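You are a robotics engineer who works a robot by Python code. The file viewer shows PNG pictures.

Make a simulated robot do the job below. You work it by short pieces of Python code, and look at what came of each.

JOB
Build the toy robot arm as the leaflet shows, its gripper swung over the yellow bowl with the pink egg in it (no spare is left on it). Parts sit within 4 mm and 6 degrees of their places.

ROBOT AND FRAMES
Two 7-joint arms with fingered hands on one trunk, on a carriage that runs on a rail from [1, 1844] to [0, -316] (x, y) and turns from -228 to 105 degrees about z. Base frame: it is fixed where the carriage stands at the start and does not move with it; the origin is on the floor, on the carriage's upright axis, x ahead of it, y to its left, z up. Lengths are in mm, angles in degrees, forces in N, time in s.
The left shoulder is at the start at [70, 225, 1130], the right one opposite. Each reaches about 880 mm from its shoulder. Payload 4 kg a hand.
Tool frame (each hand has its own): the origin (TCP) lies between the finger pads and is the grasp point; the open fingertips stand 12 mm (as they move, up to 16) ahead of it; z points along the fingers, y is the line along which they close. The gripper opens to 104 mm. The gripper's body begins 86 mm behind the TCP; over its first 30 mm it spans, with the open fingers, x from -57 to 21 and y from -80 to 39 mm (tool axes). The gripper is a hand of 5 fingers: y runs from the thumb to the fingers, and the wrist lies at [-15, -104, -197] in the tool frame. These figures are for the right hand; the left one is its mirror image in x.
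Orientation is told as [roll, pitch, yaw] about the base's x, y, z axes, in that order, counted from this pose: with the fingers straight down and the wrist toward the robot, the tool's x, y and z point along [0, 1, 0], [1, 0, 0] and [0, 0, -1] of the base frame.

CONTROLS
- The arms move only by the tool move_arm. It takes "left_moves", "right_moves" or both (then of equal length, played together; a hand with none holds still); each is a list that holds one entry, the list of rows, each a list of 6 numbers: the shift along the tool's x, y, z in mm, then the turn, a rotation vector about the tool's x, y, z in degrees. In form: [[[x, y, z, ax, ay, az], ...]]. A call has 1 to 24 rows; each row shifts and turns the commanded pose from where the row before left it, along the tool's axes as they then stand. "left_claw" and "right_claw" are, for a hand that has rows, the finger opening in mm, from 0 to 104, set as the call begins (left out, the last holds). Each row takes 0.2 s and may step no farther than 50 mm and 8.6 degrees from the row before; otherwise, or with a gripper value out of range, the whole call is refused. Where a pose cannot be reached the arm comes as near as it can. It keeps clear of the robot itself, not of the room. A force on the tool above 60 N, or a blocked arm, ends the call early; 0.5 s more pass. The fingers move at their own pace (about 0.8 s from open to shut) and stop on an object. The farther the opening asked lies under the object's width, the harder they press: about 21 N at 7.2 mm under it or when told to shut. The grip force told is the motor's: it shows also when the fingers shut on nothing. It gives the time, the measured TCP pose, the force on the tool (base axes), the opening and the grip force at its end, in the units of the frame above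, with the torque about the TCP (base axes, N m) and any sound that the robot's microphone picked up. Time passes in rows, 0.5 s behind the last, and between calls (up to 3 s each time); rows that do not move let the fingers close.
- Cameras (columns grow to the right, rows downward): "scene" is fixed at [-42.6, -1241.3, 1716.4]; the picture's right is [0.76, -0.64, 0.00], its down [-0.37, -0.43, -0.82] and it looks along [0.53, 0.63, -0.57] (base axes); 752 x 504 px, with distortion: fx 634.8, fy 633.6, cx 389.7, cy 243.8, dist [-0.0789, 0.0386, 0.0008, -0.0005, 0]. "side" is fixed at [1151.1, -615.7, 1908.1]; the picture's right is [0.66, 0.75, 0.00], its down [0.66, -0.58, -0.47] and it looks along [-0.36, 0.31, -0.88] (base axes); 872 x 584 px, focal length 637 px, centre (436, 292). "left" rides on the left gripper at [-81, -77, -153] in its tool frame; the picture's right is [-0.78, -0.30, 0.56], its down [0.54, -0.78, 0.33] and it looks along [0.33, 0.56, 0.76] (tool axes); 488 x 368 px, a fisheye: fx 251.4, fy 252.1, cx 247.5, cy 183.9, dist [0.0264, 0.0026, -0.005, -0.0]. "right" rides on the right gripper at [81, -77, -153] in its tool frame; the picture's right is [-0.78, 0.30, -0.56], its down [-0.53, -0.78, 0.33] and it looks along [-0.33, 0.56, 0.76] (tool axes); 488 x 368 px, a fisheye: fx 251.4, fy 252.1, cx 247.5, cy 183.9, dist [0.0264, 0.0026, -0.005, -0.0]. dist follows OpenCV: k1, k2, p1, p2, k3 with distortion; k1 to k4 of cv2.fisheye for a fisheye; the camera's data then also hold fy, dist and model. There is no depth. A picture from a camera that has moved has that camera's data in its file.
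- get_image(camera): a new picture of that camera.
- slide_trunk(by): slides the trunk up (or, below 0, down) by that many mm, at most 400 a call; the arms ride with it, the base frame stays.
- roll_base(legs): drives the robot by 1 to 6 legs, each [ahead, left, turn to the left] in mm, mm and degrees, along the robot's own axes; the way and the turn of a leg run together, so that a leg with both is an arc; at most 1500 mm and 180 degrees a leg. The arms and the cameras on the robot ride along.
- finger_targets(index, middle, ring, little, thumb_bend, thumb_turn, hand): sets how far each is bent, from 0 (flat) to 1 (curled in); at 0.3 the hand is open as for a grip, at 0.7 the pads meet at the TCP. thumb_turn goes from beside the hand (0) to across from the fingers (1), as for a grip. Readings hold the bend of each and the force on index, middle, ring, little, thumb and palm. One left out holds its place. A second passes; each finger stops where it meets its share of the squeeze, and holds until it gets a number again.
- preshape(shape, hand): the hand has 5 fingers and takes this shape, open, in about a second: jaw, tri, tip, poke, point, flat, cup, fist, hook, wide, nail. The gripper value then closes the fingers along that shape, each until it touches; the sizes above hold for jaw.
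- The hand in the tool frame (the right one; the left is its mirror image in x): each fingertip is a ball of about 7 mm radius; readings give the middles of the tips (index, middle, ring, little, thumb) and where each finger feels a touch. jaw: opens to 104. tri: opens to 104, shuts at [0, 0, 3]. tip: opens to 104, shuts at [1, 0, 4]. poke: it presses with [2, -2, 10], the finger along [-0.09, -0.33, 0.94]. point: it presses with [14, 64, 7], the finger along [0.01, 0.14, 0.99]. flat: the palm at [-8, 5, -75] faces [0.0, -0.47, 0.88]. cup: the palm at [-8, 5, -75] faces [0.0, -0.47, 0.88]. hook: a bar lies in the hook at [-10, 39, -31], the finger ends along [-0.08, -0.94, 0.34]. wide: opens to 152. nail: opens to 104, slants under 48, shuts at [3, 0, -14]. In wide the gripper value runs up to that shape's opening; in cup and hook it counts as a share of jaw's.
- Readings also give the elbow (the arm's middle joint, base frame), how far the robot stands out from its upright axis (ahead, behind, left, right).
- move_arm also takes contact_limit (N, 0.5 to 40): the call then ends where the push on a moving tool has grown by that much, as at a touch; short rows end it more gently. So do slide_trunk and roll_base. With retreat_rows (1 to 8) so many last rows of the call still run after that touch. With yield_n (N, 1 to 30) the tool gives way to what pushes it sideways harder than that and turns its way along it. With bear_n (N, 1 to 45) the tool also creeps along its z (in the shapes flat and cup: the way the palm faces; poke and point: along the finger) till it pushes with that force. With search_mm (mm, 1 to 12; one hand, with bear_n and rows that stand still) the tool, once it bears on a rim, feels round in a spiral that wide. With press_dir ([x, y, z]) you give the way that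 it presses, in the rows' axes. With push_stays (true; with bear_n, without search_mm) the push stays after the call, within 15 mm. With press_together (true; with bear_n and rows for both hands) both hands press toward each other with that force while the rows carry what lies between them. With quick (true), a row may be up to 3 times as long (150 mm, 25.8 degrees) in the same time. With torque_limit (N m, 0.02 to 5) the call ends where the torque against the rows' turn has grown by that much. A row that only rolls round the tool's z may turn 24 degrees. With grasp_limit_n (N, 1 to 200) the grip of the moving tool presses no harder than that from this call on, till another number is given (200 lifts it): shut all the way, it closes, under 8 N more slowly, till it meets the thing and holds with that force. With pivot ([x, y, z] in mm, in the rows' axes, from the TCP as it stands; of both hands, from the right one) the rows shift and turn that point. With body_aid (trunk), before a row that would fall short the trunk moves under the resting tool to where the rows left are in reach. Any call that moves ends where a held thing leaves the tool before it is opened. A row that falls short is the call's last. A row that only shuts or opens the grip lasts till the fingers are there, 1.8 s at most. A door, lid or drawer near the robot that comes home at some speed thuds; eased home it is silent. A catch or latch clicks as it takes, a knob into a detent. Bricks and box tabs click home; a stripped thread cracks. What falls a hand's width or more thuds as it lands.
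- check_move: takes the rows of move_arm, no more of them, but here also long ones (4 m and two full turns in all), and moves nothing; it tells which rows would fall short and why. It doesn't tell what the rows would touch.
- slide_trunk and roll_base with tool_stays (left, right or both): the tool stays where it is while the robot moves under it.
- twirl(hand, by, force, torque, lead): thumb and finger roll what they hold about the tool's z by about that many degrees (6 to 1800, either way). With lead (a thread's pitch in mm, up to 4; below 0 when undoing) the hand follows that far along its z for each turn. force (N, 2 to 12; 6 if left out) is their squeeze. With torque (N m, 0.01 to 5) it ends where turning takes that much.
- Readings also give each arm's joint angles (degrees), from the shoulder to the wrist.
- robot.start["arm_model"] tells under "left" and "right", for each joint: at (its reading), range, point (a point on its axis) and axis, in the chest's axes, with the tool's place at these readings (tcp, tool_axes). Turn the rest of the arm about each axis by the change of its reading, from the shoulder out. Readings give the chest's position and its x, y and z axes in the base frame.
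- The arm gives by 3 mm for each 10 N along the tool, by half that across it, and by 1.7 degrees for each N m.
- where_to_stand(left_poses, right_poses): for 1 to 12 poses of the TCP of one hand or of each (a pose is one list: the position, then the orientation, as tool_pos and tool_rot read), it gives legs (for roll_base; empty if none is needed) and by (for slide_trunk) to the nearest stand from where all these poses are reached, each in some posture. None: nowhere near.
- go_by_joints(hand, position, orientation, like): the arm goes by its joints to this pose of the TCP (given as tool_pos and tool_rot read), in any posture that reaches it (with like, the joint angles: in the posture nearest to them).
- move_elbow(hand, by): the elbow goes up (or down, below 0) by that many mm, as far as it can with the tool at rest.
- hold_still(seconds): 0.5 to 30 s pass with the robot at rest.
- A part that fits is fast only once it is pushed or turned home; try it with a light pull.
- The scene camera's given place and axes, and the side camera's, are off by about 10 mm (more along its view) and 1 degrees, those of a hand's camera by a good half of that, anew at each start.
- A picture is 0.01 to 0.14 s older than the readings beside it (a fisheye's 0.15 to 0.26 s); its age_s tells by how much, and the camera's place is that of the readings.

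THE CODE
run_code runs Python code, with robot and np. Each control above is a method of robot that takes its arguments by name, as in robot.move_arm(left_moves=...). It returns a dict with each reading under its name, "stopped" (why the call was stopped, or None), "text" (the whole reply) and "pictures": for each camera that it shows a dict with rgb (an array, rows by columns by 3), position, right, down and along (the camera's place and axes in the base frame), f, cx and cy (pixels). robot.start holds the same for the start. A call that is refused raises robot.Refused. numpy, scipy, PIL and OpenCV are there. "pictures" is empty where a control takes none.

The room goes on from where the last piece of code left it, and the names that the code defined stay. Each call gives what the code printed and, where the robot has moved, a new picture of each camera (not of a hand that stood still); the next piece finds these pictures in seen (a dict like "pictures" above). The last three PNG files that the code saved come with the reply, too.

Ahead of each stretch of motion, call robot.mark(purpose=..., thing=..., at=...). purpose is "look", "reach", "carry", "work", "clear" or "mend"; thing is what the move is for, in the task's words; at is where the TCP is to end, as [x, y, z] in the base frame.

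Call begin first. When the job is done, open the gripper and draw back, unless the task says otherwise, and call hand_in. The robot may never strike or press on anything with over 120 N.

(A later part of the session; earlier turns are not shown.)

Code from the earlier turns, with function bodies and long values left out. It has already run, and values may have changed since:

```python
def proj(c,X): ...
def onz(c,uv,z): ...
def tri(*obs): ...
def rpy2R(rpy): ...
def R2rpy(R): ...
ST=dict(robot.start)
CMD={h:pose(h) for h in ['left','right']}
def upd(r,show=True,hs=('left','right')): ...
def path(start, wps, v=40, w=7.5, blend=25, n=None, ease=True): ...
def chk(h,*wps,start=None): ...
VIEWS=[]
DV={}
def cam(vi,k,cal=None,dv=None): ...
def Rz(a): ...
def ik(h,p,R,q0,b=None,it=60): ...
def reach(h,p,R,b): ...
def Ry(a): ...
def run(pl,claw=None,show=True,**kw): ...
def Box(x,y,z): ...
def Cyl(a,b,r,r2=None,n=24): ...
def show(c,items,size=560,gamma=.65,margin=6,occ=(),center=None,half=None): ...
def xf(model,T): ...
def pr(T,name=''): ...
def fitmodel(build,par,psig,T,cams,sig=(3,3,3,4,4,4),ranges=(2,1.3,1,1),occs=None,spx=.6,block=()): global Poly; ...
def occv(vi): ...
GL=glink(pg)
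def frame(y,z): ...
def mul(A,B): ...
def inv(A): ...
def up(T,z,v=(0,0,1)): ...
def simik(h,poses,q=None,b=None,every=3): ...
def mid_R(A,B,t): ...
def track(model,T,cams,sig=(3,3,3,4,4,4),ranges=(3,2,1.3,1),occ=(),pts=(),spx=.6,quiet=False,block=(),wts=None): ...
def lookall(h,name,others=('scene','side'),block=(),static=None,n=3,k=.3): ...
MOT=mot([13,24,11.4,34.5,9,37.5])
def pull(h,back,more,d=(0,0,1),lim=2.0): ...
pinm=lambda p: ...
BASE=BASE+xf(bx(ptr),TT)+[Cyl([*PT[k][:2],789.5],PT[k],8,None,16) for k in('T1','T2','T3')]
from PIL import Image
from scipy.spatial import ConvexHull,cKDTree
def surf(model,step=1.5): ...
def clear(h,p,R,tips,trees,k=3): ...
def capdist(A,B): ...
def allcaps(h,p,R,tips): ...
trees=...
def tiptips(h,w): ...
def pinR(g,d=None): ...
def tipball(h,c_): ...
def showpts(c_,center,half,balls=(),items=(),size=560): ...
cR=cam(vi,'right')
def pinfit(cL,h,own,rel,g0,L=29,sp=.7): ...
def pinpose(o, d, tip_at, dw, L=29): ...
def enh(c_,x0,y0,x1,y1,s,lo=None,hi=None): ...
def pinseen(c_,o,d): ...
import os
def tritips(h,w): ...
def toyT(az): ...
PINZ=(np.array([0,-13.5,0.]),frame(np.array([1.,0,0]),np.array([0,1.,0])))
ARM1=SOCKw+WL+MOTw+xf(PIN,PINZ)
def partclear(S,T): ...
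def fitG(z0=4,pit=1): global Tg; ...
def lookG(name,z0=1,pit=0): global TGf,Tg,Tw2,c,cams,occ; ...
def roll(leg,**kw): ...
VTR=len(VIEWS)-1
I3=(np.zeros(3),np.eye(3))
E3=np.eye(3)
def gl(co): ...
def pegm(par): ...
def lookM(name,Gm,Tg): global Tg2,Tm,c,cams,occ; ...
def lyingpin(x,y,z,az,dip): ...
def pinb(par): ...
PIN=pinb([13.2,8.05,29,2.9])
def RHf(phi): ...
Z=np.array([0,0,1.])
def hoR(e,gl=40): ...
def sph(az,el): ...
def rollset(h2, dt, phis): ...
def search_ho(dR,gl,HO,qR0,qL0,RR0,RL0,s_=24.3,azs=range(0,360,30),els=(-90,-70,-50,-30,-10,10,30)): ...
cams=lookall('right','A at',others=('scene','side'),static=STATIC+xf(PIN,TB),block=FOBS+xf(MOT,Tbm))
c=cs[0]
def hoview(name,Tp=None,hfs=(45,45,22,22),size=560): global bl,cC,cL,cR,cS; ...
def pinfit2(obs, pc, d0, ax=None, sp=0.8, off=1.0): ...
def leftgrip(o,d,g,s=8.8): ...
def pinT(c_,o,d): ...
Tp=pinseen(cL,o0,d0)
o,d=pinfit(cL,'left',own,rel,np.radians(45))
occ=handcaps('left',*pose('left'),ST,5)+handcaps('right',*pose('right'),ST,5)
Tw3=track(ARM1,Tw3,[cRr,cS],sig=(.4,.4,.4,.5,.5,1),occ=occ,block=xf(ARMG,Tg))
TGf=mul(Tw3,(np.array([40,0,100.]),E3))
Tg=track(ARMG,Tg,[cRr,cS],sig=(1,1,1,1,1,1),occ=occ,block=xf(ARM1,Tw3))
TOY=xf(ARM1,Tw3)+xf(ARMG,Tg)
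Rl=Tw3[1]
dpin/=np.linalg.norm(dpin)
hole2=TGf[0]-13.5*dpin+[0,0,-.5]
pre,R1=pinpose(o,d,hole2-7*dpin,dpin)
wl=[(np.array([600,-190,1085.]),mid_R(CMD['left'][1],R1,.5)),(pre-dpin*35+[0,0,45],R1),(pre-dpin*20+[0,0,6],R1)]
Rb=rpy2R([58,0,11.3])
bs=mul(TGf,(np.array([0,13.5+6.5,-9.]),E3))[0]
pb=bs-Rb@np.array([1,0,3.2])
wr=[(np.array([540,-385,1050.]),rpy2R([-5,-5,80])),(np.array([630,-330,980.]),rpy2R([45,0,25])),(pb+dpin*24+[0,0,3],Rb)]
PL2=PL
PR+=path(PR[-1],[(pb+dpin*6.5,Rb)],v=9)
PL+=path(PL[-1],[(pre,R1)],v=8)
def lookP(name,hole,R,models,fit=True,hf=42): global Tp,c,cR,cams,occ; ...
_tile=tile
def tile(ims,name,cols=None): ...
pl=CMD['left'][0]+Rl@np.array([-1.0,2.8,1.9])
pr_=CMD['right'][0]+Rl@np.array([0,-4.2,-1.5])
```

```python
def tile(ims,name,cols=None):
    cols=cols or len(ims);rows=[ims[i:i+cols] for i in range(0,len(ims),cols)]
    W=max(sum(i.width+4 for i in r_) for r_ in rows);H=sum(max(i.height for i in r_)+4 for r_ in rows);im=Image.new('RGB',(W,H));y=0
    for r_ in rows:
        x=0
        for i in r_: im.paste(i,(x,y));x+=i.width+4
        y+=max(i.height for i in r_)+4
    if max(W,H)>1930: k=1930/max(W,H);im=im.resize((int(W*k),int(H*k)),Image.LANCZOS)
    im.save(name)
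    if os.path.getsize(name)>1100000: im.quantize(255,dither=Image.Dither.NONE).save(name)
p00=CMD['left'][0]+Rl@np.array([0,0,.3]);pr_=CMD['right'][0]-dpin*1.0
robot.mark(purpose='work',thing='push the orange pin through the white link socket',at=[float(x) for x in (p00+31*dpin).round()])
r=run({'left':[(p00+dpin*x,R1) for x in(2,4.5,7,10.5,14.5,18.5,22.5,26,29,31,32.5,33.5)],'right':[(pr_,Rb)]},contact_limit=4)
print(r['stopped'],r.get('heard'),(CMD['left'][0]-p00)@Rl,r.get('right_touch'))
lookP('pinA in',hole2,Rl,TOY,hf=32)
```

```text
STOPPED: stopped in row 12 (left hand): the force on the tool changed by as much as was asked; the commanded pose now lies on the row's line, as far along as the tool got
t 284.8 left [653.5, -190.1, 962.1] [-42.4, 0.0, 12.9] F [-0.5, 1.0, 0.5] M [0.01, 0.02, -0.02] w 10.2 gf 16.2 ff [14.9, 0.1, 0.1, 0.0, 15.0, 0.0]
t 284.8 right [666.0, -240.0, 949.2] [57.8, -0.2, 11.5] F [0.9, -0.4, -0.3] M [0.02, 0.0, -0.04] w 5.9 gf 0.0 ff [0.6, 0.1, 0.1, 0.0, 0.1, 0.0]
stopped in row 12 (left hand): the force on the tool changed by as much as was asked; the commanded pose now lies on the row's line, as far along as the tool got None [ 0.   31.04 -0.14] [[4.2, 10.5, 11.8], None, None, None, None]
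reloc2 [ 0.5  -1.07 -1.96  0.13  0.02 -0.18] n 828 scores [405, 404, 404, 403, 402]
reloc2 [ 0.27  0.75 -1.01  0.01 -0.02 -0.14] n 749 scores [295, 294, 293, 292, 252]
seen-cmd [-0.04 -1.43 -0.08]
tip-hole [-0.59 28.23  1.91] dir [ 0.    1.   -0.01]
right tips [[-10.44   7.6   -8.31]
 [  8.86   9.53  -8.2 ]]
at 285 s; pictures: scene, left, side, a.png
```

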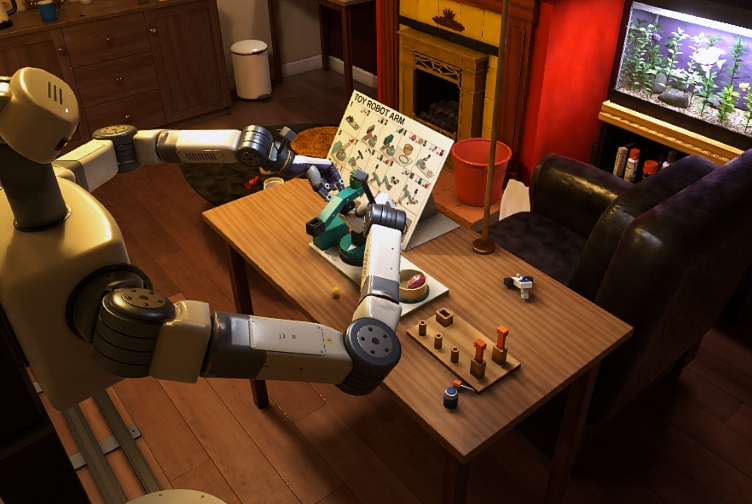

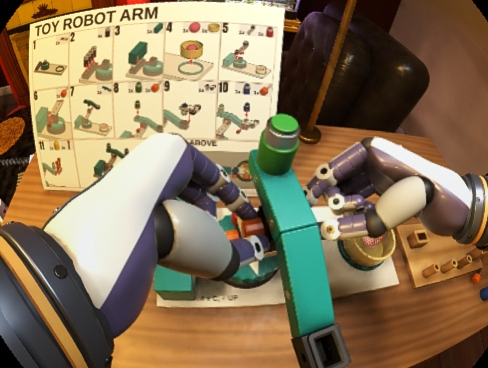

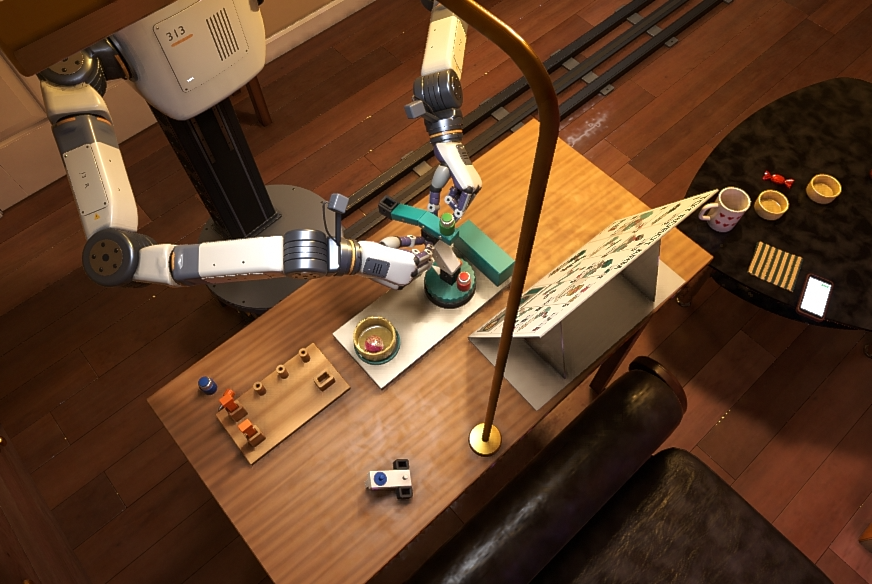

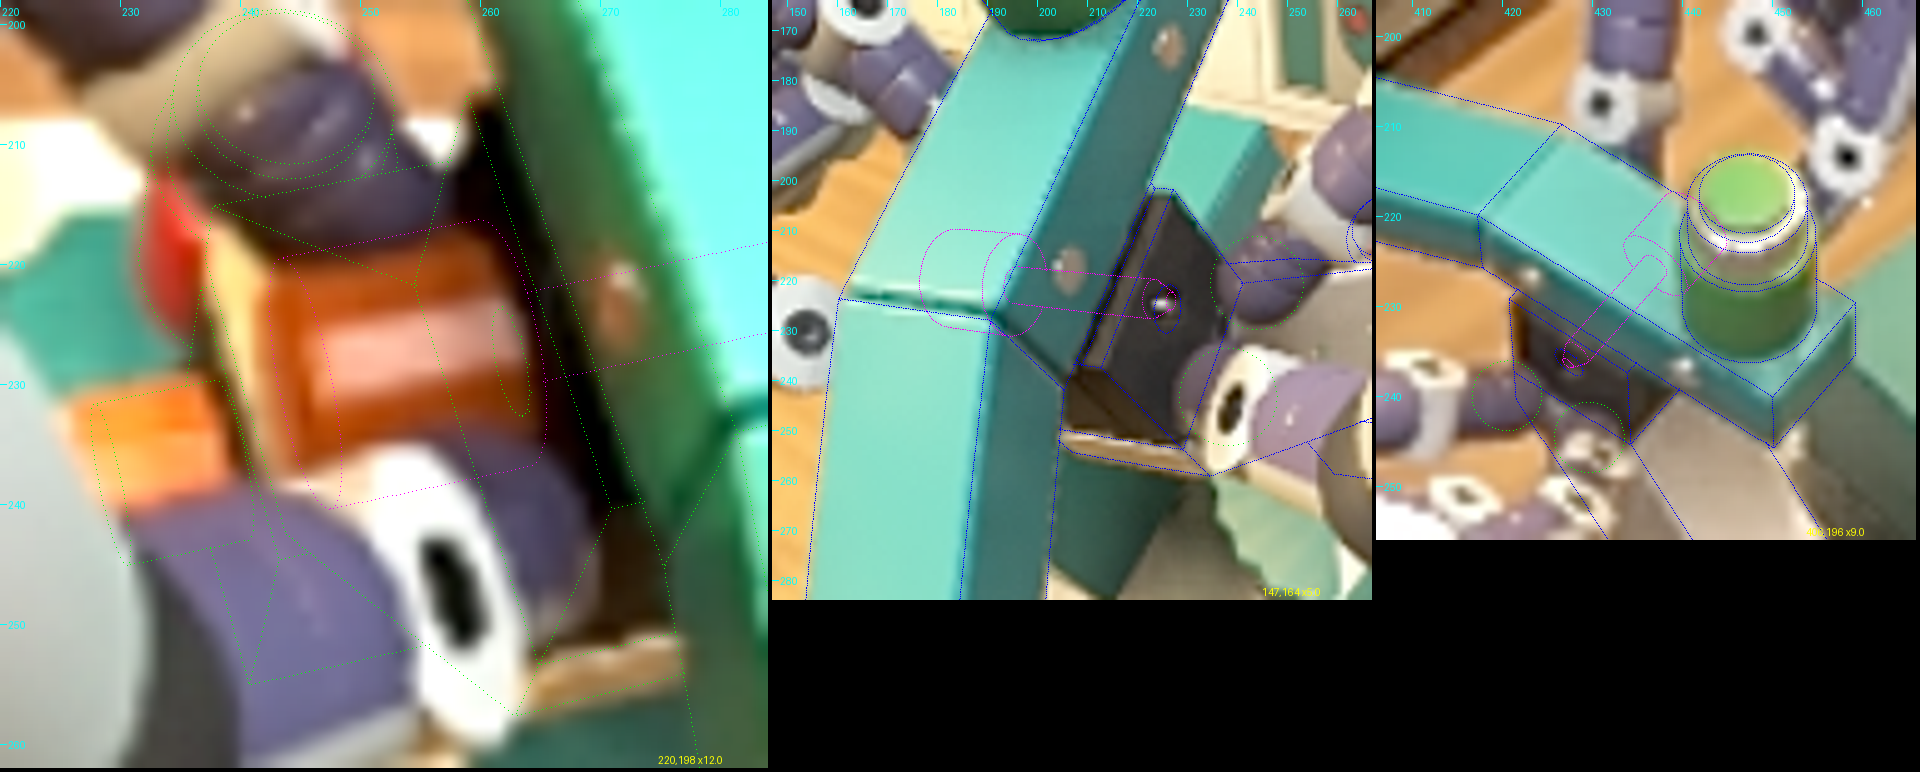

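```python
Wc=np.array([915,-535,805.]);best=[]
for i,V_ in enumerate(VIEWS):
    for h in('left','right'):
        if h in V_:
            k=cam(i,h);uv=proj(k,Wc)[0];dv=Wc-k['position'];ds=np.linalg.norm(dv)
            if 15<uv[0]<473 and 15<uv[1]<353 and dv@np.array(k['along'])>0.3*ds: best.append((round(ds),i,h,uv.round().tolist(),V_['name'],(i,h) in DV))
for b in sorted(best)[:22]: print(b)
ks=[cam(37,'right'),cam(38,'right'),cam(len(VIEWS)-1,'side'),cam(VTR,'side'),cam(43,'scene') if 'scene' in VIEWS[43] else cam(42,'scene'),cam(41,'left')]
ks=[cam(37,'right'),cam(VTR,'side'),cam(42,'scene')]+[cam(b[1],b[2]) for b in sorted(best) if b[1] not in(37,38)][:3]
tile([show(k,[],center=Wc,half=32,size=640,gamma=.7) for k in ks],'a.png',3)
```

```text
(264, 25, 'right', [289.0, 131.0], 'bowl gripped', True)
(305, 23, 'right', [259.0, 155.0], 'bowl above', True)
(373, 38, 'right', [301.0, 85.0], 'pin0 down', True)
(378, 37, 'right', [292.0, 93.0], 'pin0 above', True)
(404, 26, 'right', [346.0, 154.0], 'bowl over ring', False)
(415, 28, 'right', [365.0, 236.0], 'egg over bowl', True)
(429, 30, 'right', [348.0, 240.0], 'egg in 2', True)
(431, 29, 'right', [347.0, 240.0], 'egg in', False)
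(452, 24, 'right', [231.0, 150.0], 'right high', True)
(489, 68, 'right', [318.0, 72.0], 'A at', True)
(491, 34, 'right', [403.0, 320.0], 'red above', True)
(494, 67, 'right', [313.0, 77.0], 'A near', True)
(498, 27, 'right', [355.0, 142.0], 'egg above', True)
(498, 69, 'right', [296.0, 75.0], 'A lifted', False)
(502, 50, 'left', [450.0, 97.0], 'pin0 in4', True)
(503, 46, 'left', [448.0, 97.0], 'pin0 in2', True)
(503, 48, 'left', [448.0, 96.0], 'pin0 in3', True)
(505, 45, 'left', [447.0, 97.0], 'pin0 in', True)
(507, 47, 'left', [447.0, 96.0], 'pin0 regrip', True)
(508, 49, 'left', [447.0, 97.0], 'pin0 pull', True)
(529, 44, 'left', [455.0, 95.0], 'pin0 pre2', True)
(531, 43, 'left', [457.0, 95.0], 'pin0 pre', True)
at 285 s; pictures: a.png
```

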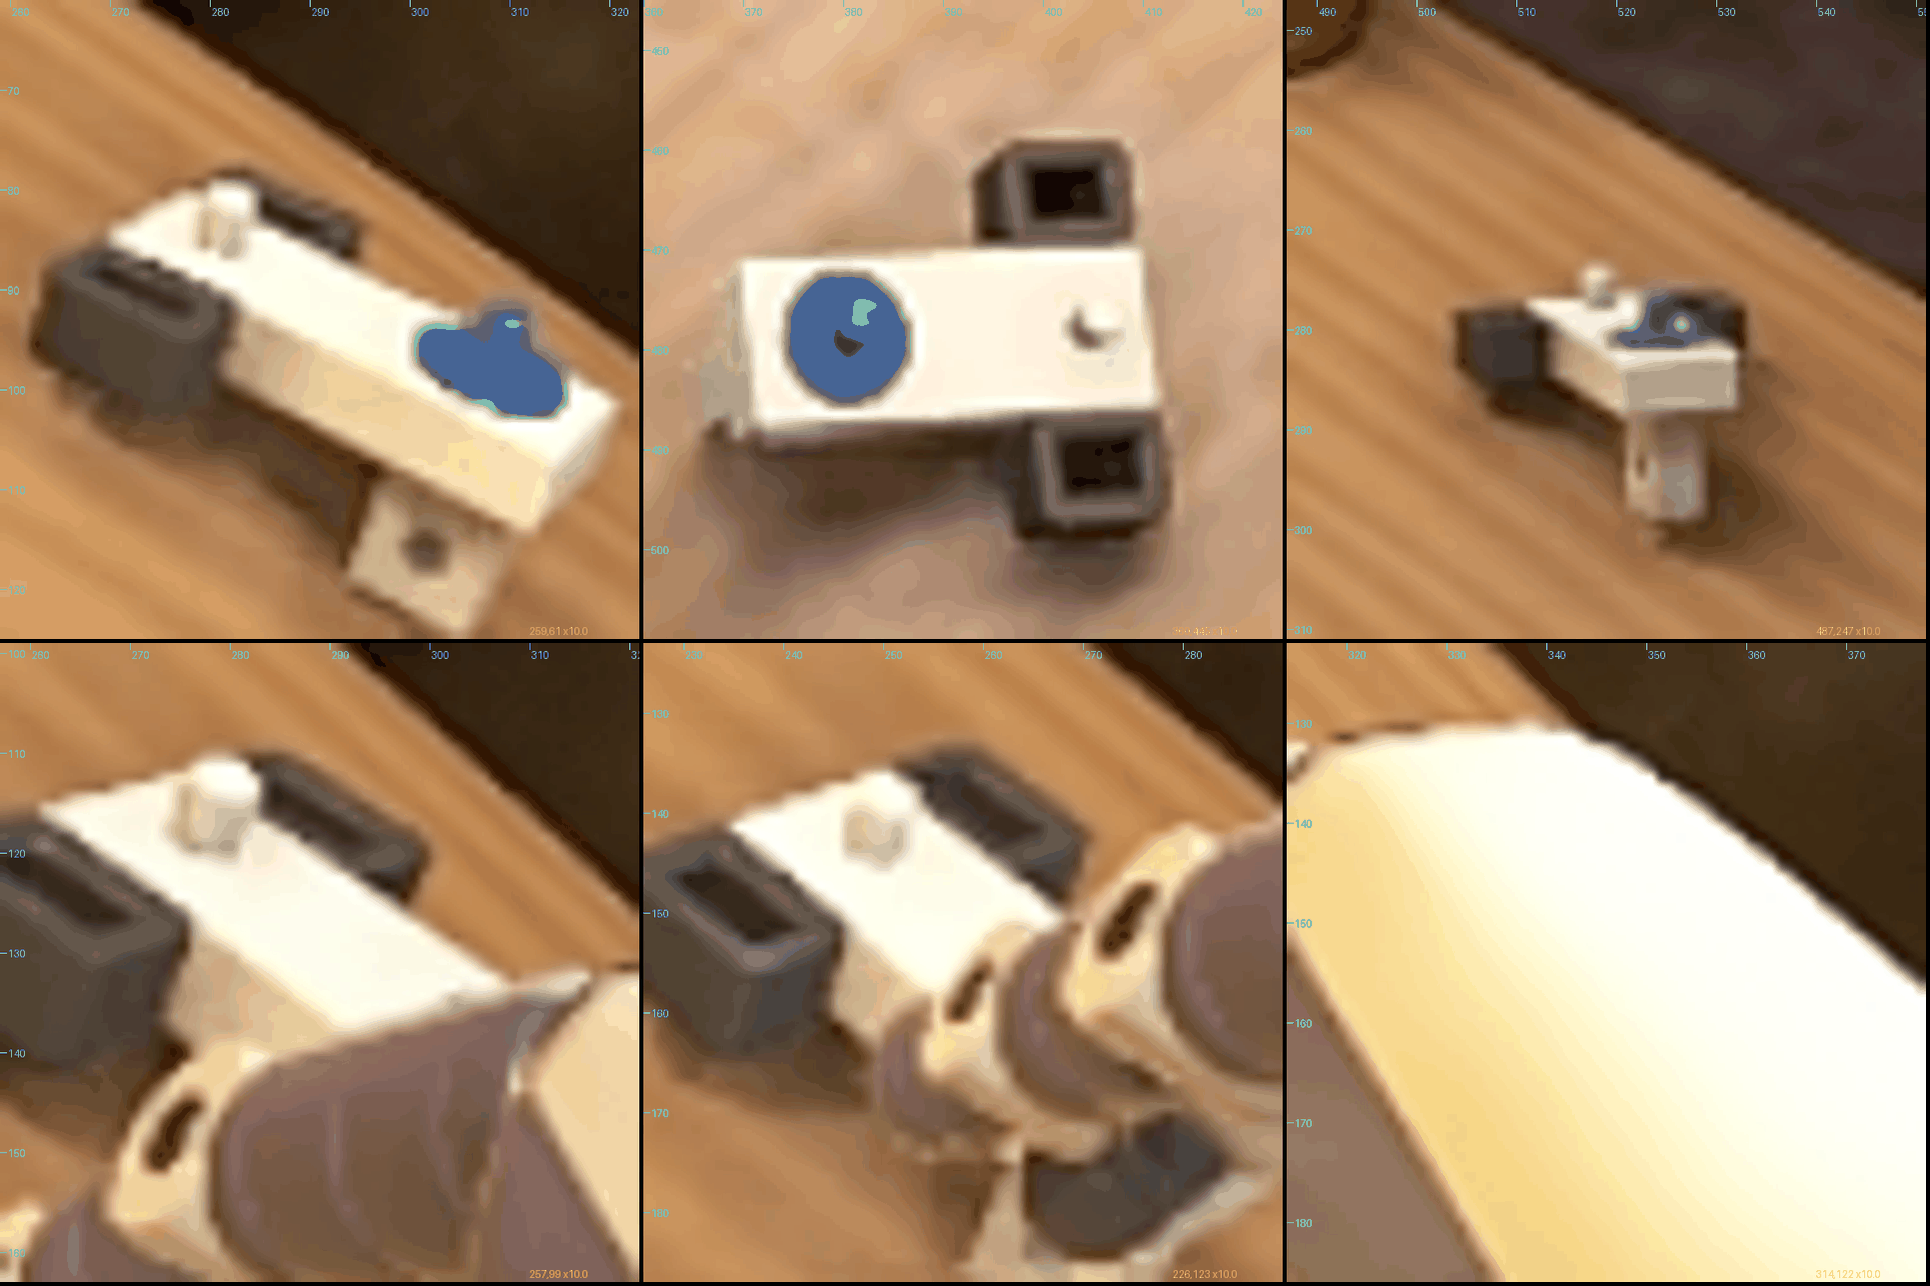

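```python
kA,kS,kC=ks[:3]
P_={'RL':[(kA,(259+55.5,61+44.5)),(kS,(360+9.8,445+26.2)),(kC,(487+33.6,247+35.8))],'RR':[(kA,(259+62,61+40.2)),(kS,(360+11.2,445+43)),(kC,(487+44.9,247+35))],
'FL':[(kA,(259+10.8,61+23.8)),(kS,(360+49.7,445+25)),(kC,(487+23.9,247+30.2))],'FR':[(kA,(259+20,61+18.2)),(kS,(360+51.5,445+40.3))],'hole':[(kA,(259+42.5,61+55)),(kC,(487+35.5,247+46.5))]}
W_={k:tri(*v) for k,v in P_.items()}
for k,v in W_.items(): print(k,v)
W_={k:v[0] for k,v in W_.items()}
ex=W_['FL']+W_['FR']-W_['RL']-W_['RR'];print(np.linalg.norm(ex)/2,np.linalg.norm(W_['RL']-W_['RR']));ex/=np.linalg.norm(ex)
ey=np.cross(Z,ex);ey/=np.linalg.norm(ey);Rw=np.c_[ex,ey,np.cross(ex,ey)];ow=W_['hole']-6*ey
print(R2rpy(Rw),np.degrees([np.arctan2(ex[1],ex[0]),np.arcsin(ex[2])]));print({k:(Rw.T@(v-ow)).round(1) for k,v in W_.items()})
```

```text
RL (array([ 886.98, -558.45,  826.64]), array([ 0.3 ,  0.74,  0.71,  0.04,  0.02, -0.5 ]))
RR (array([ 908.99, -574.27,  826.17]), array([ 0.03,  0.25,  0.27, -0.33,  0.53, -0.07]))
FL (array([ 922.14, -504.03,  791.51]), array([-0.28,  0.07, -0.21, -0.18,  0.52, -0.29]))
FR (array([ 945.07, -518.83,  794.66]), array([ 0.03,  0.03,  0.05, -0.01]))
hole (array([ 893.7 , -563.38,  794.46]), array([-0.09,  0.2 ,  0.14, -0.3 ]))
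73.45931301772876 27.103170172150797
[-153.03    0.    147.04] [ 57.04 -26.97]
{'RL': array([-14.2,  14.3,  28.9]), 'RR': array([-15.1, -12.8,  27.9]), 'FL': array([59.5, 14.4, 27. ]), 'FR': array([ 58.1, -12.9,  29.8]), 'hole': array([-0.,  6., -0.])}
at 285 s; pictures: none, as the robot has not moved
```

```python
def wristb(p):
    xb0,xb1,zb,zt,xs0,ys,zs0,zs1,xi0,xi1,yi0,yi1,xp,xw=p
    m=[Box((xb0,xb1),(-13.5,13.5),(zb,zt))]+GL[2:5]
    for s in(1,-1):
        def Y(a,b): return tuple(sorted((s*a,s*b)))
        m+=[Box((xs0,xi0),Y(13.5,ys),(zs0,zs1)),Box((xi1,xb1),Y(13.5,ys),(zs0,zs1)),Box((xi0,xi1),Y(13.5,yi0),(zs0,zs1)),Box((xi0,xi1),Y(yi1,ys),(zs0,zs1))]
    m+=[Cyl((xp,0,zt),(xp,0,zt+1),12),Cyl((xp,0,zt+1),(xp,0,zt+10),3.3),Cyl((xw,0,zt),(xw,0,zt+9),3.3)]
    return m
def wristb0(p):
    xb0,xb1,zb,zt,xs0,ys,zs0,zs1,xi0,xi1,yi0,yi1,xp,xw=p
    m=[Box((xb0,xb1),(-13.5,13.5),(zb,zt)),Box((-10,10),(-5.9,5.9),(-12,zb))]
    for s in(1,-1):
        def Y(a,b): return tuple(sorted((s*a,s*b)))
        m+=[Box((xs0,xb1),Y(13.5,ys),(zs0,zs1)),Box((xi0,xi1),Y(yi0,yi1),(zs1,zs1+.05))]
    m+=[Cyl((xp,0,zt),(xp,0,zt+1),12),Cyl((xp,0,zt+1),(xp,0,zt+10),3.3),Cyl((xw,0,zt),(xw,0,zt+9),3.3),Cyl((0,-6.1,0),(0,6.1,0),3.6)]
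    return m
par0=[-14.7,59,15.1,28.4,35,34,10,28.4,39,55,17.5,30,4,47]
vs=[(37,'right'),(38,'right'),(23,'right'),(25,'right'),(VTR,'side'),(42,'scene')]
kk=[cam(*v) for v in vs];oc=[occv(v[0]) if v[1]=='right' else () for v in vs]
parW,TWr=fitmodel(wristb0,par0,[2]*14,(ow,Rw),kk,sig=(2,2,2,2,2,2),ranges=(2.5,2,1.3,1,1),occs=oc)
tile([show(k,[(wristb0(parW),TWr)],center=Wc,half=hf,size=600,gamma=.7) for k,hf in zip(kk,(36,36,40,45,30,24))],'a.png',3)
```

```text
par [-15.16  59.54  14.5   27.51  35.85  32.04   9.    27.66  39.29  54.39  13.72  27.89   1.94  47.05] +- [0.21 0.19 0.24 0.2  0.2  0.16 0.36 0.22 0.23 0.33 0.17 0.19 0.2  0.19] median px 0.24
 [ 898.23 -566.41  795.29] [-0.98 27.75 56.9 ]
at 285 s; pictures: a.png
```

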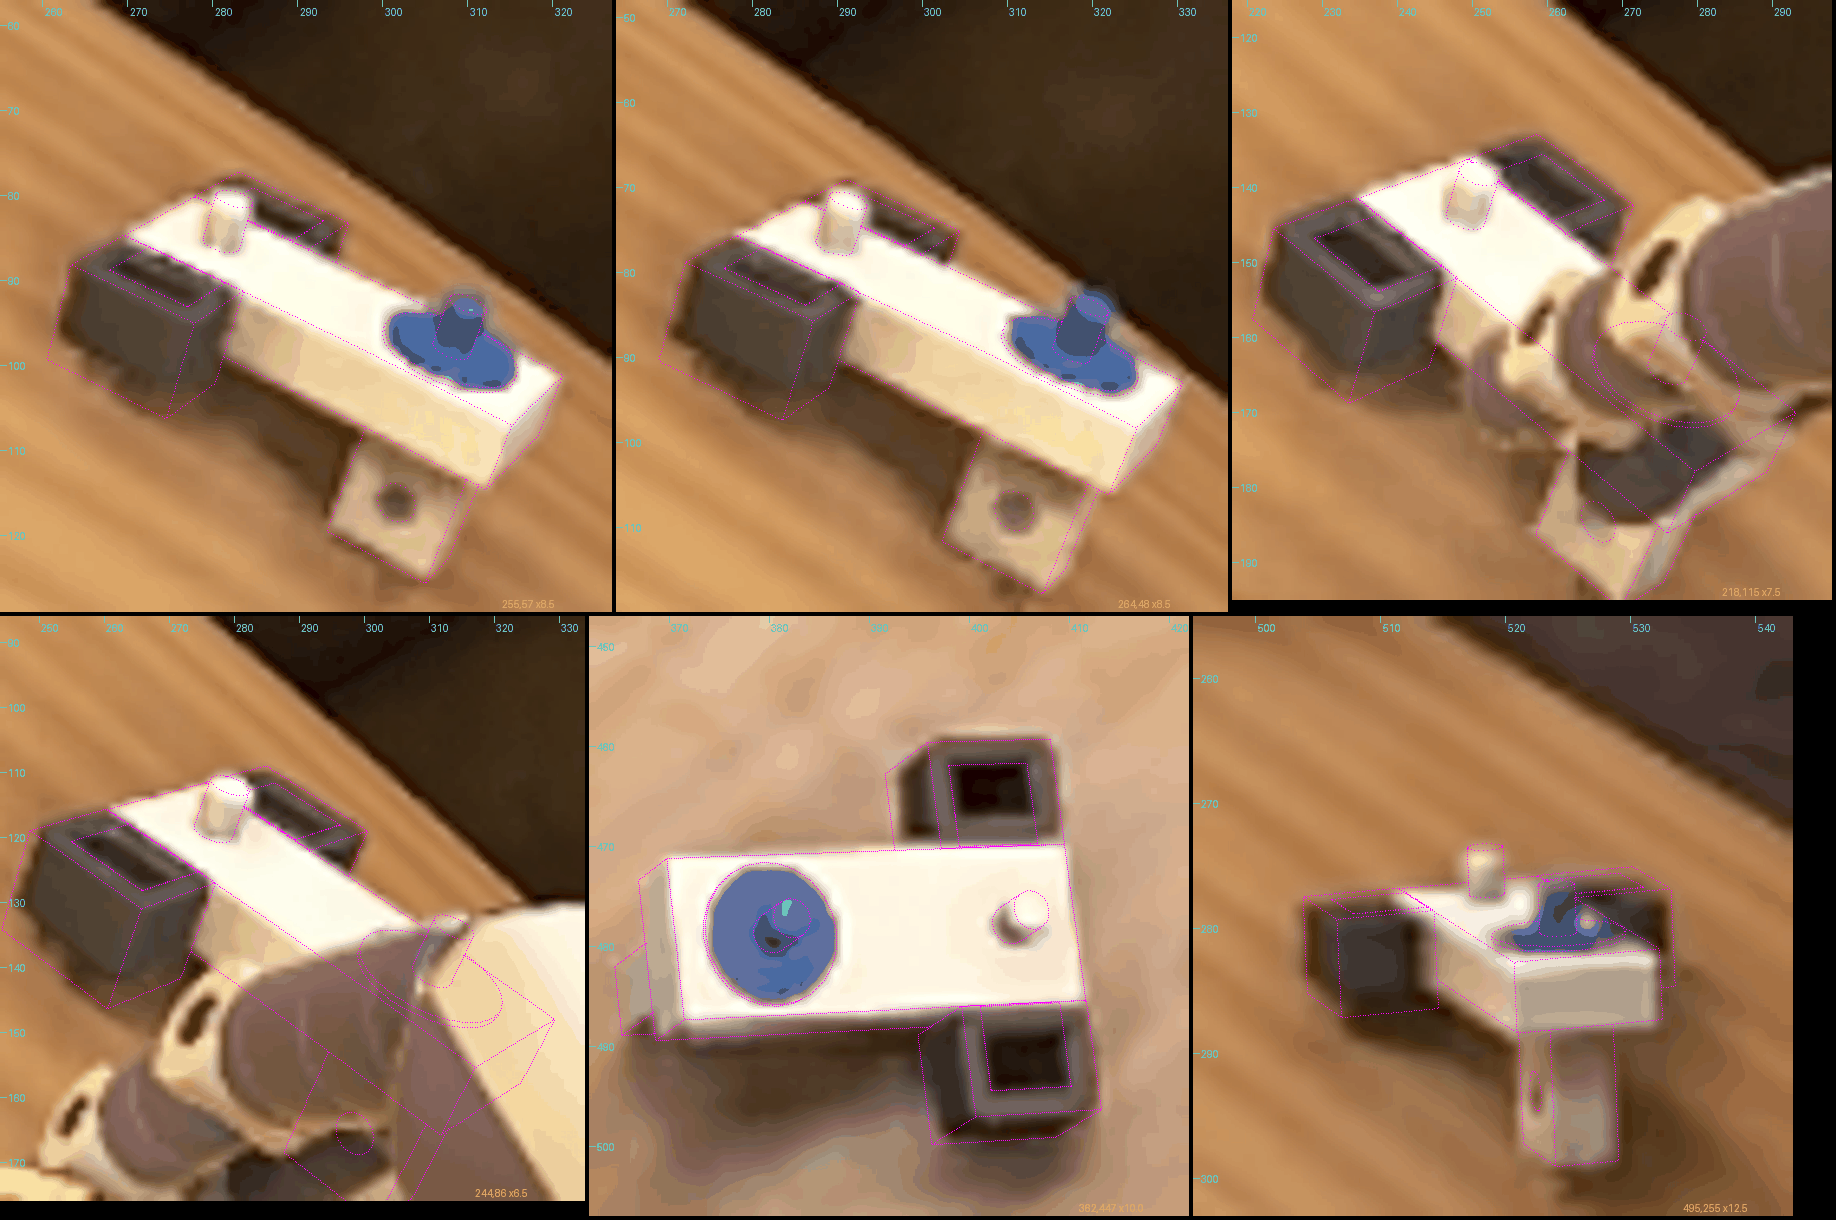

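```python
parW=np.array([-15,59.3,14.8,27.7,36,32,11,27.7,39.7,54.5,17.5,28,2,47]);WR=wristb(parW)
kS=cam(VTR,'side')
for uv in((30,222),(215,105),(330,30),(262,122)): print(uv,onz(kS,uv,0).round())
rel_t=18
RGw=frame(np.array([0,-1.,0]),np.array([np.sin(np.radians(rel_t)),0,-np.cos(np.radians(rel_t))]))
GW2=(np.array([7,0,21.3])-RGw@np.array([0,0,3.5]),RGw)
TWr=(TWr[0],Rz(56.9)@Ry(27.5))
Tpick=mul(TWr,GW2);print(Tpick[0],R2rpy(Tpick[1]))
TWf_=mul(Tg,(np.array([100,0,-4.]),E3));Tplace=mul(TWf_,GW2);print(Tplace[0],R2rpy(Tplace[1]))
print(clear('right',*Tplace,tritips('right',24),trees,3)['toy'],clear('right',*Tpick,tritips('right',44),{'w':cKDTree(surf(xf(WR,TWr)))},4))
for hd in(45,52,58):
    b=(-316,hd,1126)
    for nm,T_ in(('pick',Tpick),('above',up(Tpick,60)),('place',Tplace)):
        q,e,pts=ik('right',*T_,np.array([60,50,-50,60,60,-60,30.]),b,it=150);print(hd,nm,q.round(),round(e,1),round(reach('right',*T_,b)),pts[3].round())
    q,e,pts=ik('left',np.array([540,-60,1030.]),R1,np.array(ST['left_joint angles']),b,it=150);print(hd,'left',q.round(),round(e,1),round(reach('left',np.array([540,-60,1030.]),R1,b)),pts[3].round())
```

```text
(30, 222) [-843. -869.   -0.]
(215, 105) [-878.  -53.    0.]
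(330, 30) [-916.  563.    0.]
(262, 122) [-672.   37.    0.]
[ 907.31 -552.49  814.41] [ -9.5   0.  -33.1]
[ 555.37 -235.26  973.91] [ 16.8   -0.15 101.01]
[(3.4, 'midD'), (5.6, 'thD'), (6.7, 'idxD')] {'w': [(8.0, 'idxD'), (8.0, 'midD'), (8.0, 'thD'), (15.9, 'ringP')]}
45 pick [ 56.  66. -52.  40.  41. -67.  55.] 0.0 634 [ 518. -546. 1051.]
45 above [ 61.  69. -52.  45.  40. -74.  52.] 0.2 626 [ 518. -557. 1072.]
45 place [ 49.  76. -36. 101. 116. -82. -28.] 0.0 449 [ 498. -597. 1076.]
45 left [ 86.   9. -78.  77.  92. -47.  47.] 0.0 543 [ 106.  155. 1108.]
52 pick [ 42.  78. -49.  45.  51. -64.  58.] 0.1 626 [ 522. -548. 1070.]
52 above [ 48.  81. -47.  49.  50. -71.  55.] 0.1 617 [ 519. -559. 1092.]
52 place [ 38.  94. -36. 105. 129. -71. -36.] 0.1 433 [ 491. -605. 1147.]
52 left [ 86.  -2. -77.  68.  95. -48.  40.] 0.0 571 [  98.  126. 1109.]
58 pick [ 32.  88. -56.  47.  66. -57.  62.] 0.1 622 [ 529. -535. 1108.]
58 above [ 34.  93. -52.  51.  65. -63.  59.] 0.1 613 [ 522. -548. 1133.]
58 place [ 49. 107. -53. 108. 137. -66. -43.] 0.1 422 [ 479. -597. 1189.]
58 left [ 87. -11. -77.  59. 100. -49.  33.] 0.1 595 [  92.   98. 1113.]
at 285 s; pictures: none, as the robot has not moved
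```

```python
pl=CMD['left'][0]
r=run({'left':[(pl+dpin*x,R1) for x in(1.2,2.4,2.4)]},contact_limit=5);print(r['stopped'])
pl=CMD['left'][0];pr_=CMD['right'][0]
robot.mark(purpose='clear',thing='orange pin',at=[545,-60,1030])
PL=[(pl,R1)]*2+path((pl,R1),[(pl-dpin*22+[0,0,8],R1)],v=11);PL+=path(PL[-1],[((545,-60,1030),R1)],v=35)
Rway=mid_R(Rb,Tpick[1],.75)
PR=[(pr_,Rb)]*2+path((pr_,Rb),[(pr_+dpin*45+[0,0,10],Rb),((735,-450,965),Rway)],v=36,blend=25)
simik('right',PR)
print(min(clear('right',*b,tiptips('right',10),trees,1)['toy'] for b in PR[4:]))
r=run({'left':PL,'right':PR},{'left':28})
print(ST['right_joint angles'])
cams=lookall('left','pinA done',others=('right','side','scene'))
ARMG=GL+xf(MOT,(np.array([-35.4,0,34.2]),E3))+xf(PIN,PINZ)
Tw3=track(ARM1,Tw3,cams,sig=(.4,.4,.4,.5,.5,2),block=xf(ARMG,Tg));pr(Tw3)
TGf=mul(Tw3,(np.array([40,0,100.]),E3));Tg=track(ARMG,TGf,cams,sig=(1,1,1,1,1,1),block=xf(ARM1,Tw3));pr(mul(inv(TGf),Tg))
TOY=xf(ARM1,Tw3)+xf(ARMG,Tg);STATIC=BASE+TOY;trees['toy']=cKDTree(surf(TOY))
tile([show(k,[(TOY,I3)],center=np.array([650,-210,930.]),half=hf,size=640) for k,hf in zip(cams[:3],(85,110,70))],'a.png')
```

```text
t 285.6 left [653.7, -192.5, 961.3] [-42.3, 0.0, 13.0] F [-1.4, 2.5, 3.0] M [0.04, 0.0, 0.04] w 10.2 gf 16.5 ff [17.3, 0.0, 0.1, 0.0, 15.7, 0.0]
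None
[ 665. -240.  946.] [ 62.  28. -62.  80.  81. -36.  50.] e 0 elbow [ 373. -658.  997.] wrist [ 597. -432. 1038.]
[ 675. -287.  956.] [ 62.  32. -59.  81.  86. -39.  45.] e 0 elbow [ 364. -682. 1004.] wrist [ 605. -476. 1052.]
[ 697. -346.  959.] [ 72.  36. -66.  83.  70. -53.  63.] e 0 elbow [ 374. -698. 1055.] wrist [ 605. -482. 1111.]
[ 718. -404.  963.] [ 81.  34. -73.  78.  62. -70.  70.] e 0 elbow [ 389. -686. 1095.] wrist [ 618. -469. 1152.]
[ 735. -450.  965.] [ 88.  29. -80.  71.  58. -80.  71.] e 0 elbow [ 401. -663. 1127.] wrist [ 640. -453. 1167.]
[(70.7, 'thD')]
t 290.6 left [544.2, -61.7, 1029.6] [-42.4, 0.0, 12.9] F [0.2, 0.7, 0.5] M [0.0, 0.0, -0.01] w 26.7 gf 0.1 ff [0.1, 0.1, 0.0, 0.0, 0.0, 0.0]
t 290.6 right [735.4, -446.9, 967.7] [6.9, 4.9, -22.5] F [0.2, 0.9, 0.1] M [0.03, 0.01, 0.0] w 4.6 gf 0.0 ff [0.1, 0.1, 0.0, 0.0, 0.0, 0.0]
[86.6, 28.5, -77.4, 70.4, 55.9, -81.2, 69.8]
reloc2 [ 0.52 -1.09 -1.6   0.19 -0.04 -0.06] n 900 scores [452, 452, 452, 452, 451]
reloc2 [ 0.75 -2.67 -0.19 -0.04 -0.11 -0.1 ] n 1215 scores [229, 229, 229, 229, 229]
seen-cmd [ 0.27 -3.13 -2.23]
track [-0.03 -0.06 -0.12 -0.04  0.18 -0.1 ] +- [0.1  0.11 0.12 0.15 0.09 0.21] n/med [(223, 0.35), (26, 0.4), (323, 0.27), (254, 0.26)]
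 [ 700.41 -207.28  856.22] [   0.26    0.63 -168.79]
track [-0.18 -0.25 -0.61 -0.15 -0.61 -0.03] +- [0.07 0.13 0.07 0.19 0.07 0.09] n/med [(486, 0.32), (458, 0.27), (388, 0.26)]
 [ 0.23  0.21 -0.61] [ 0.27  0.57 -0.03]
at 291 s; pictures: scene, right, left, side, a.png
```

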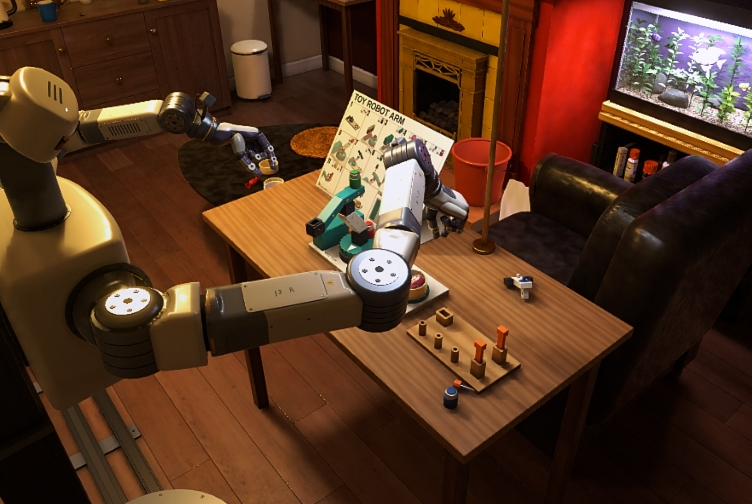

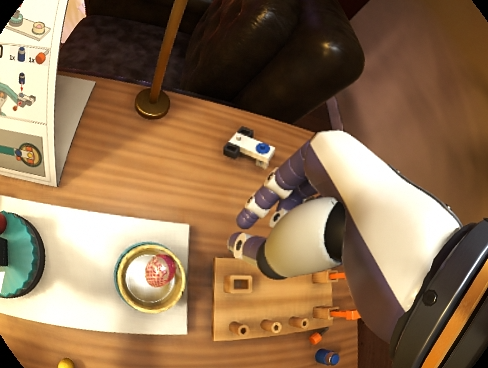

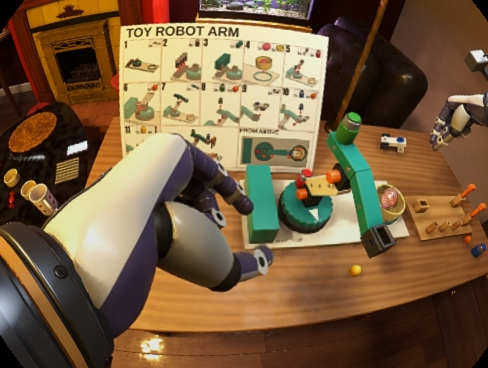

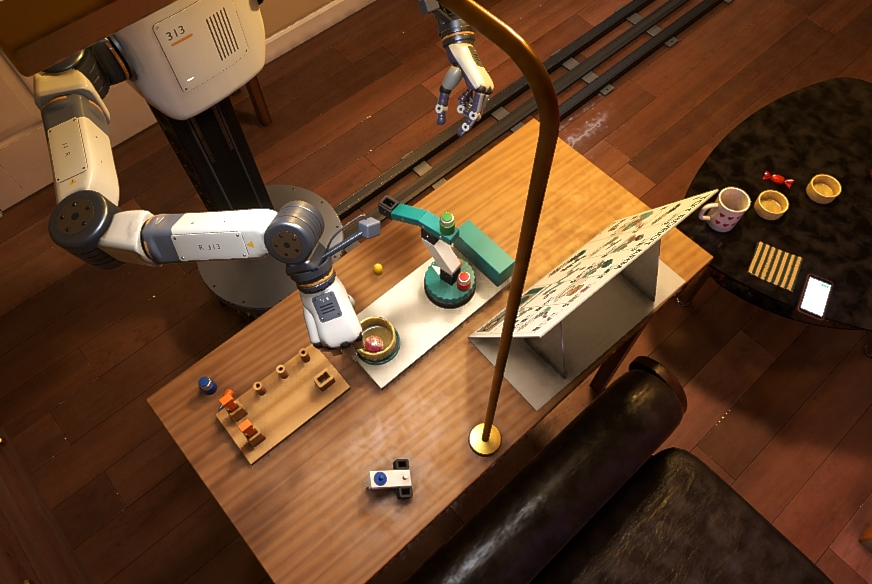

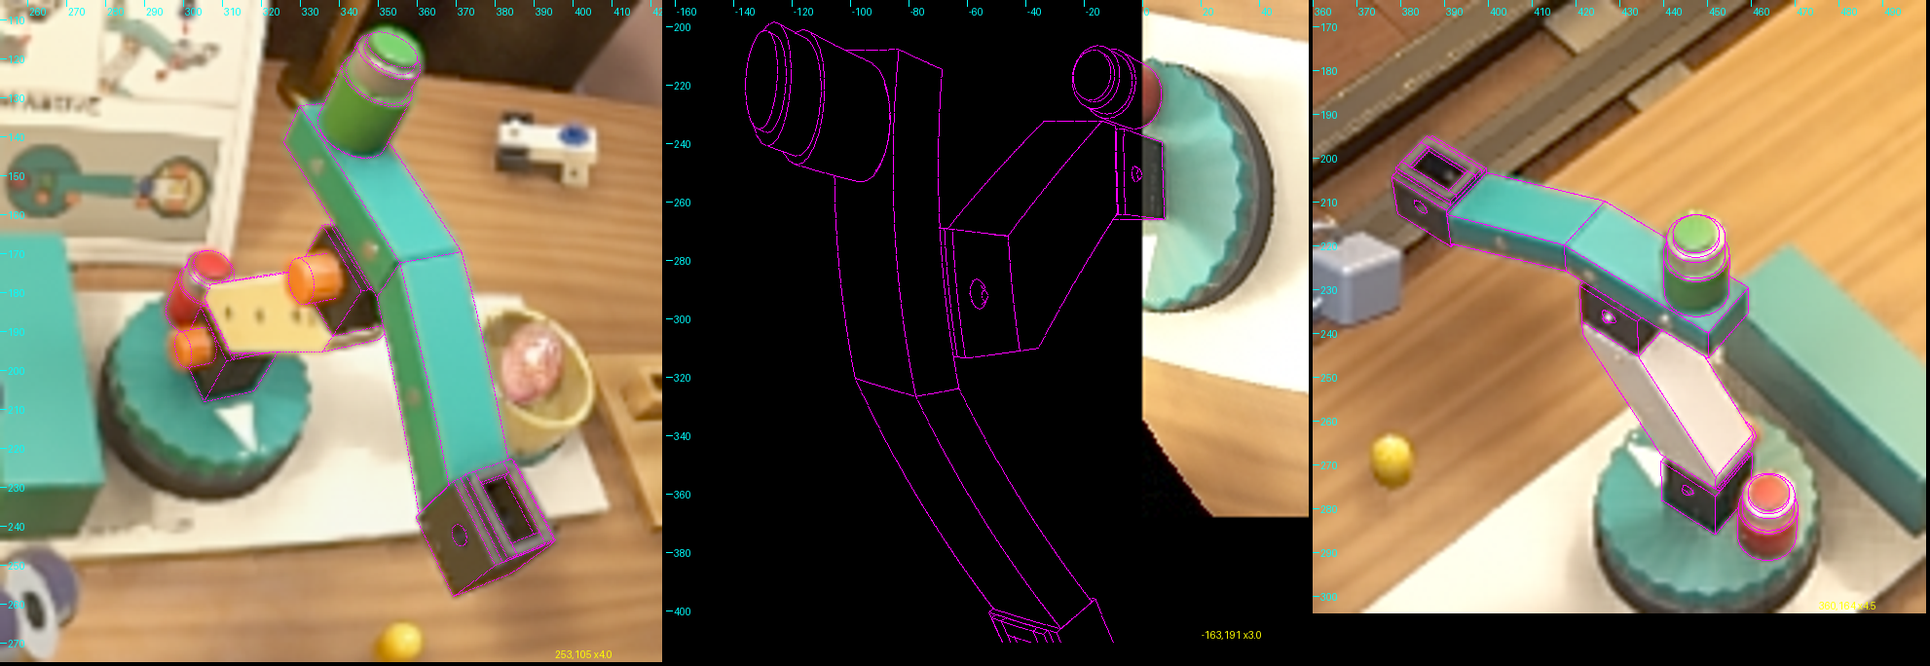

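```python
q=np.array(ST['right_joint angles'])
for hd in range(4,47,6):
    q,e,pts=ik('right',*CMD['right'],q,(-316,hd,1126),it=25);print(hd,q.round(),pts[3].round())
simik('right',path(CMD['right'],[up(Tpick,70),Tpick]),q=q,b=(-316,46,1126))
print(robot.where_to_stand(right_poses=[[*map(float,Tpick[0]),*map(float,R2rpy(Tpick[1]))],[*map(float,Tplace[0]),*map(float,R2rpy(Tplace[1]))]])['text'][:400])
```

```text
4 [ 88.  29. -78.  71.  57. -81.  70.] [ 402. -662. 1117.]
10 [ 88.  39. -79.  78.  58. -82.  73.] [ 414. -675. 1118.]
16 [ 88.  50. -79.  84.  59. -83.  75.] [ 423. -685. 1120.]
22 [ 88.  60. -80.  90.  60. -84.  77.] [ 430. -691. 1123.]
28 [ 88.  70. -80.  95.  60. -84.  78.] [ 434. -694. 1124.]
34 [ 88.  80. -80.  99.  61. -83.  78.] [ 434. -695. 1126.]
40 [ 87.  90. -80. 103.  62. -83.  78.] [ 431. -692. 1129.]
46 [ 86. 101. -79. 105.  63. -81.  77.] [ 424. -687. 1133.]
[ 752. -460.  957.] [ 84.  99. -79. 101.  62. -81.  75.] e 0 elbow [ 432. -681. 1133.] wrist [ 658. -455. 1160.]
[ 838. -511.  917.] [ 80.  88. -80.  77.  57. -77.  67.] e 0 elbow [ 477. -634. 1124.] wrist [ 751. -469. 1119.]
[ 907. -552.  864.] [ 75.  73. -81.  45.  54. -69.  57.] e 0 elbow [ 521. -560. 1099.] wrist [ 829. -480. 1061.]
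[ 907. -552.  814.] [ 69.  70. -81.  41.  56. -63.  59.] e 0 elbow [ 524. -548. 1080.] wrist [ 829. -481. 1011.]
legs: [[0.0, 0.0, 60.0]]
by: -100.0
at 291 s; pictures: scene, side
```

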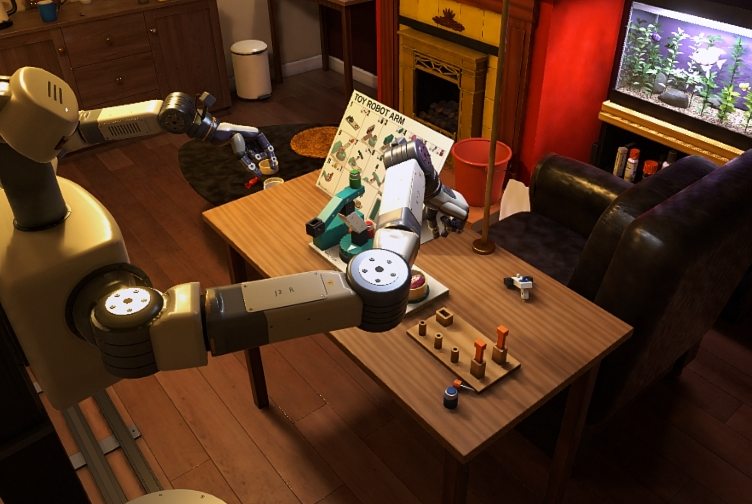

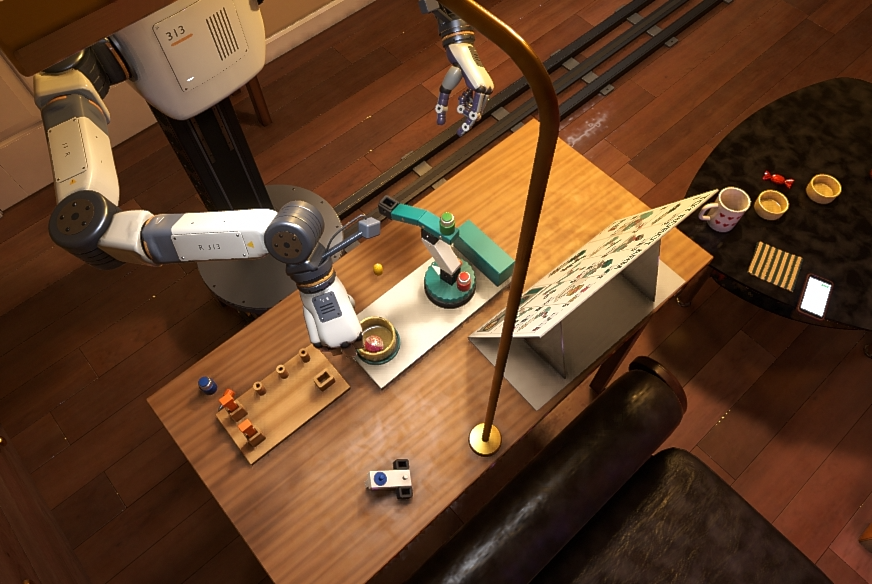

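```python
robot.mark(purpose='reach',thing='wrist part',at=[float(x) for x in Tpick[0].round()])
r=upd(robot.move_elbow(hand='right',by=-130));print(ST['right_joint angles'],ST['right_elbow'])
r=roll([0,0,43],tool_stays='both');print(r['stopped'],ST['right_joint angles'],ST['right_elbow'],ST['left_joint angles'])
print(chk('right',up(Tpick,70),Tpick))
```

```text
t 292.4 left [544.3, -61.3, 1029.3] [-42.4, 0.0, 12.9] F [-0.4, -0.1, -0.2] M [-0.02, -0.01, -0.01] w 26.7 gf 0.2 ff [0.0, 0.1, 0.1, 0.0, 0.0, 0.0]
t 292.4 right [735.6, -447.1, 968.0] [7.0, 4.9, -22.5] F [0.2, 0.2, -0.3] M [0.04, 0.04, 0.03] w 4.6 gf 0.1 ff [0.0, 0.0, 0.1, 0.1, 0.0, 0.0]
[63.4, 10.8, -25.5, 70.3, 13.6, -98.7, 45.2] [400.0, -569.9, 1000.0]
t 299.4 left [539.0, -49.9, 1029.1] [-42.3, 0.3, 14.0] F [0.0, 0.1, 0.5] M [0.0, 0.01, -0.03] w 26.7 gf 0.0 ff [0.0, 0.0, 0.1, 0.0, 0.1, 0.0]
t 299.4 right [739.1, -431.4, 967.8] [7.0, 4.7, -21.4] F [-0.7, 0.5, -0.3] M [-0.03, -0.03, 0.01] w 4.6 gf 0.0 ff [0.0, 0.1, 0.0, 0.0, 0.0, 0.0]
base (np.float64(-316.1), np.float64(48.31983270690477), np.float64(1133.4)) [-0.2, -317.1, 48.0] [0.1, -316.1, 1133.4]
sync left measured-cmd [ 0.11 -0.1   0.15] [0.   0.02 0.  ]
sync right measured-cmd [ 0.02 -0.37  0.29] [-0.03  0.01  0.02]
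None [12.4, 50.6, 35.9, 105.8, 23.2, -113.3, 43.5] [457.6, -547.8, 935.2] [84.3, 4.5, -75.6, 72.6, 90.7, -48.8, 44.0]
every row is in reach
right fingertips at the last pose, as now bent (base frame): [[915.0, -558.0, 811.0], [903.0, -552.0, 863.0], [893.0, -562.0, 875.0], [887.0, -570.0, 883.0], [899.0, -548.0, 813.0]]
at 299 s; pictures: scene, right, left, side
```

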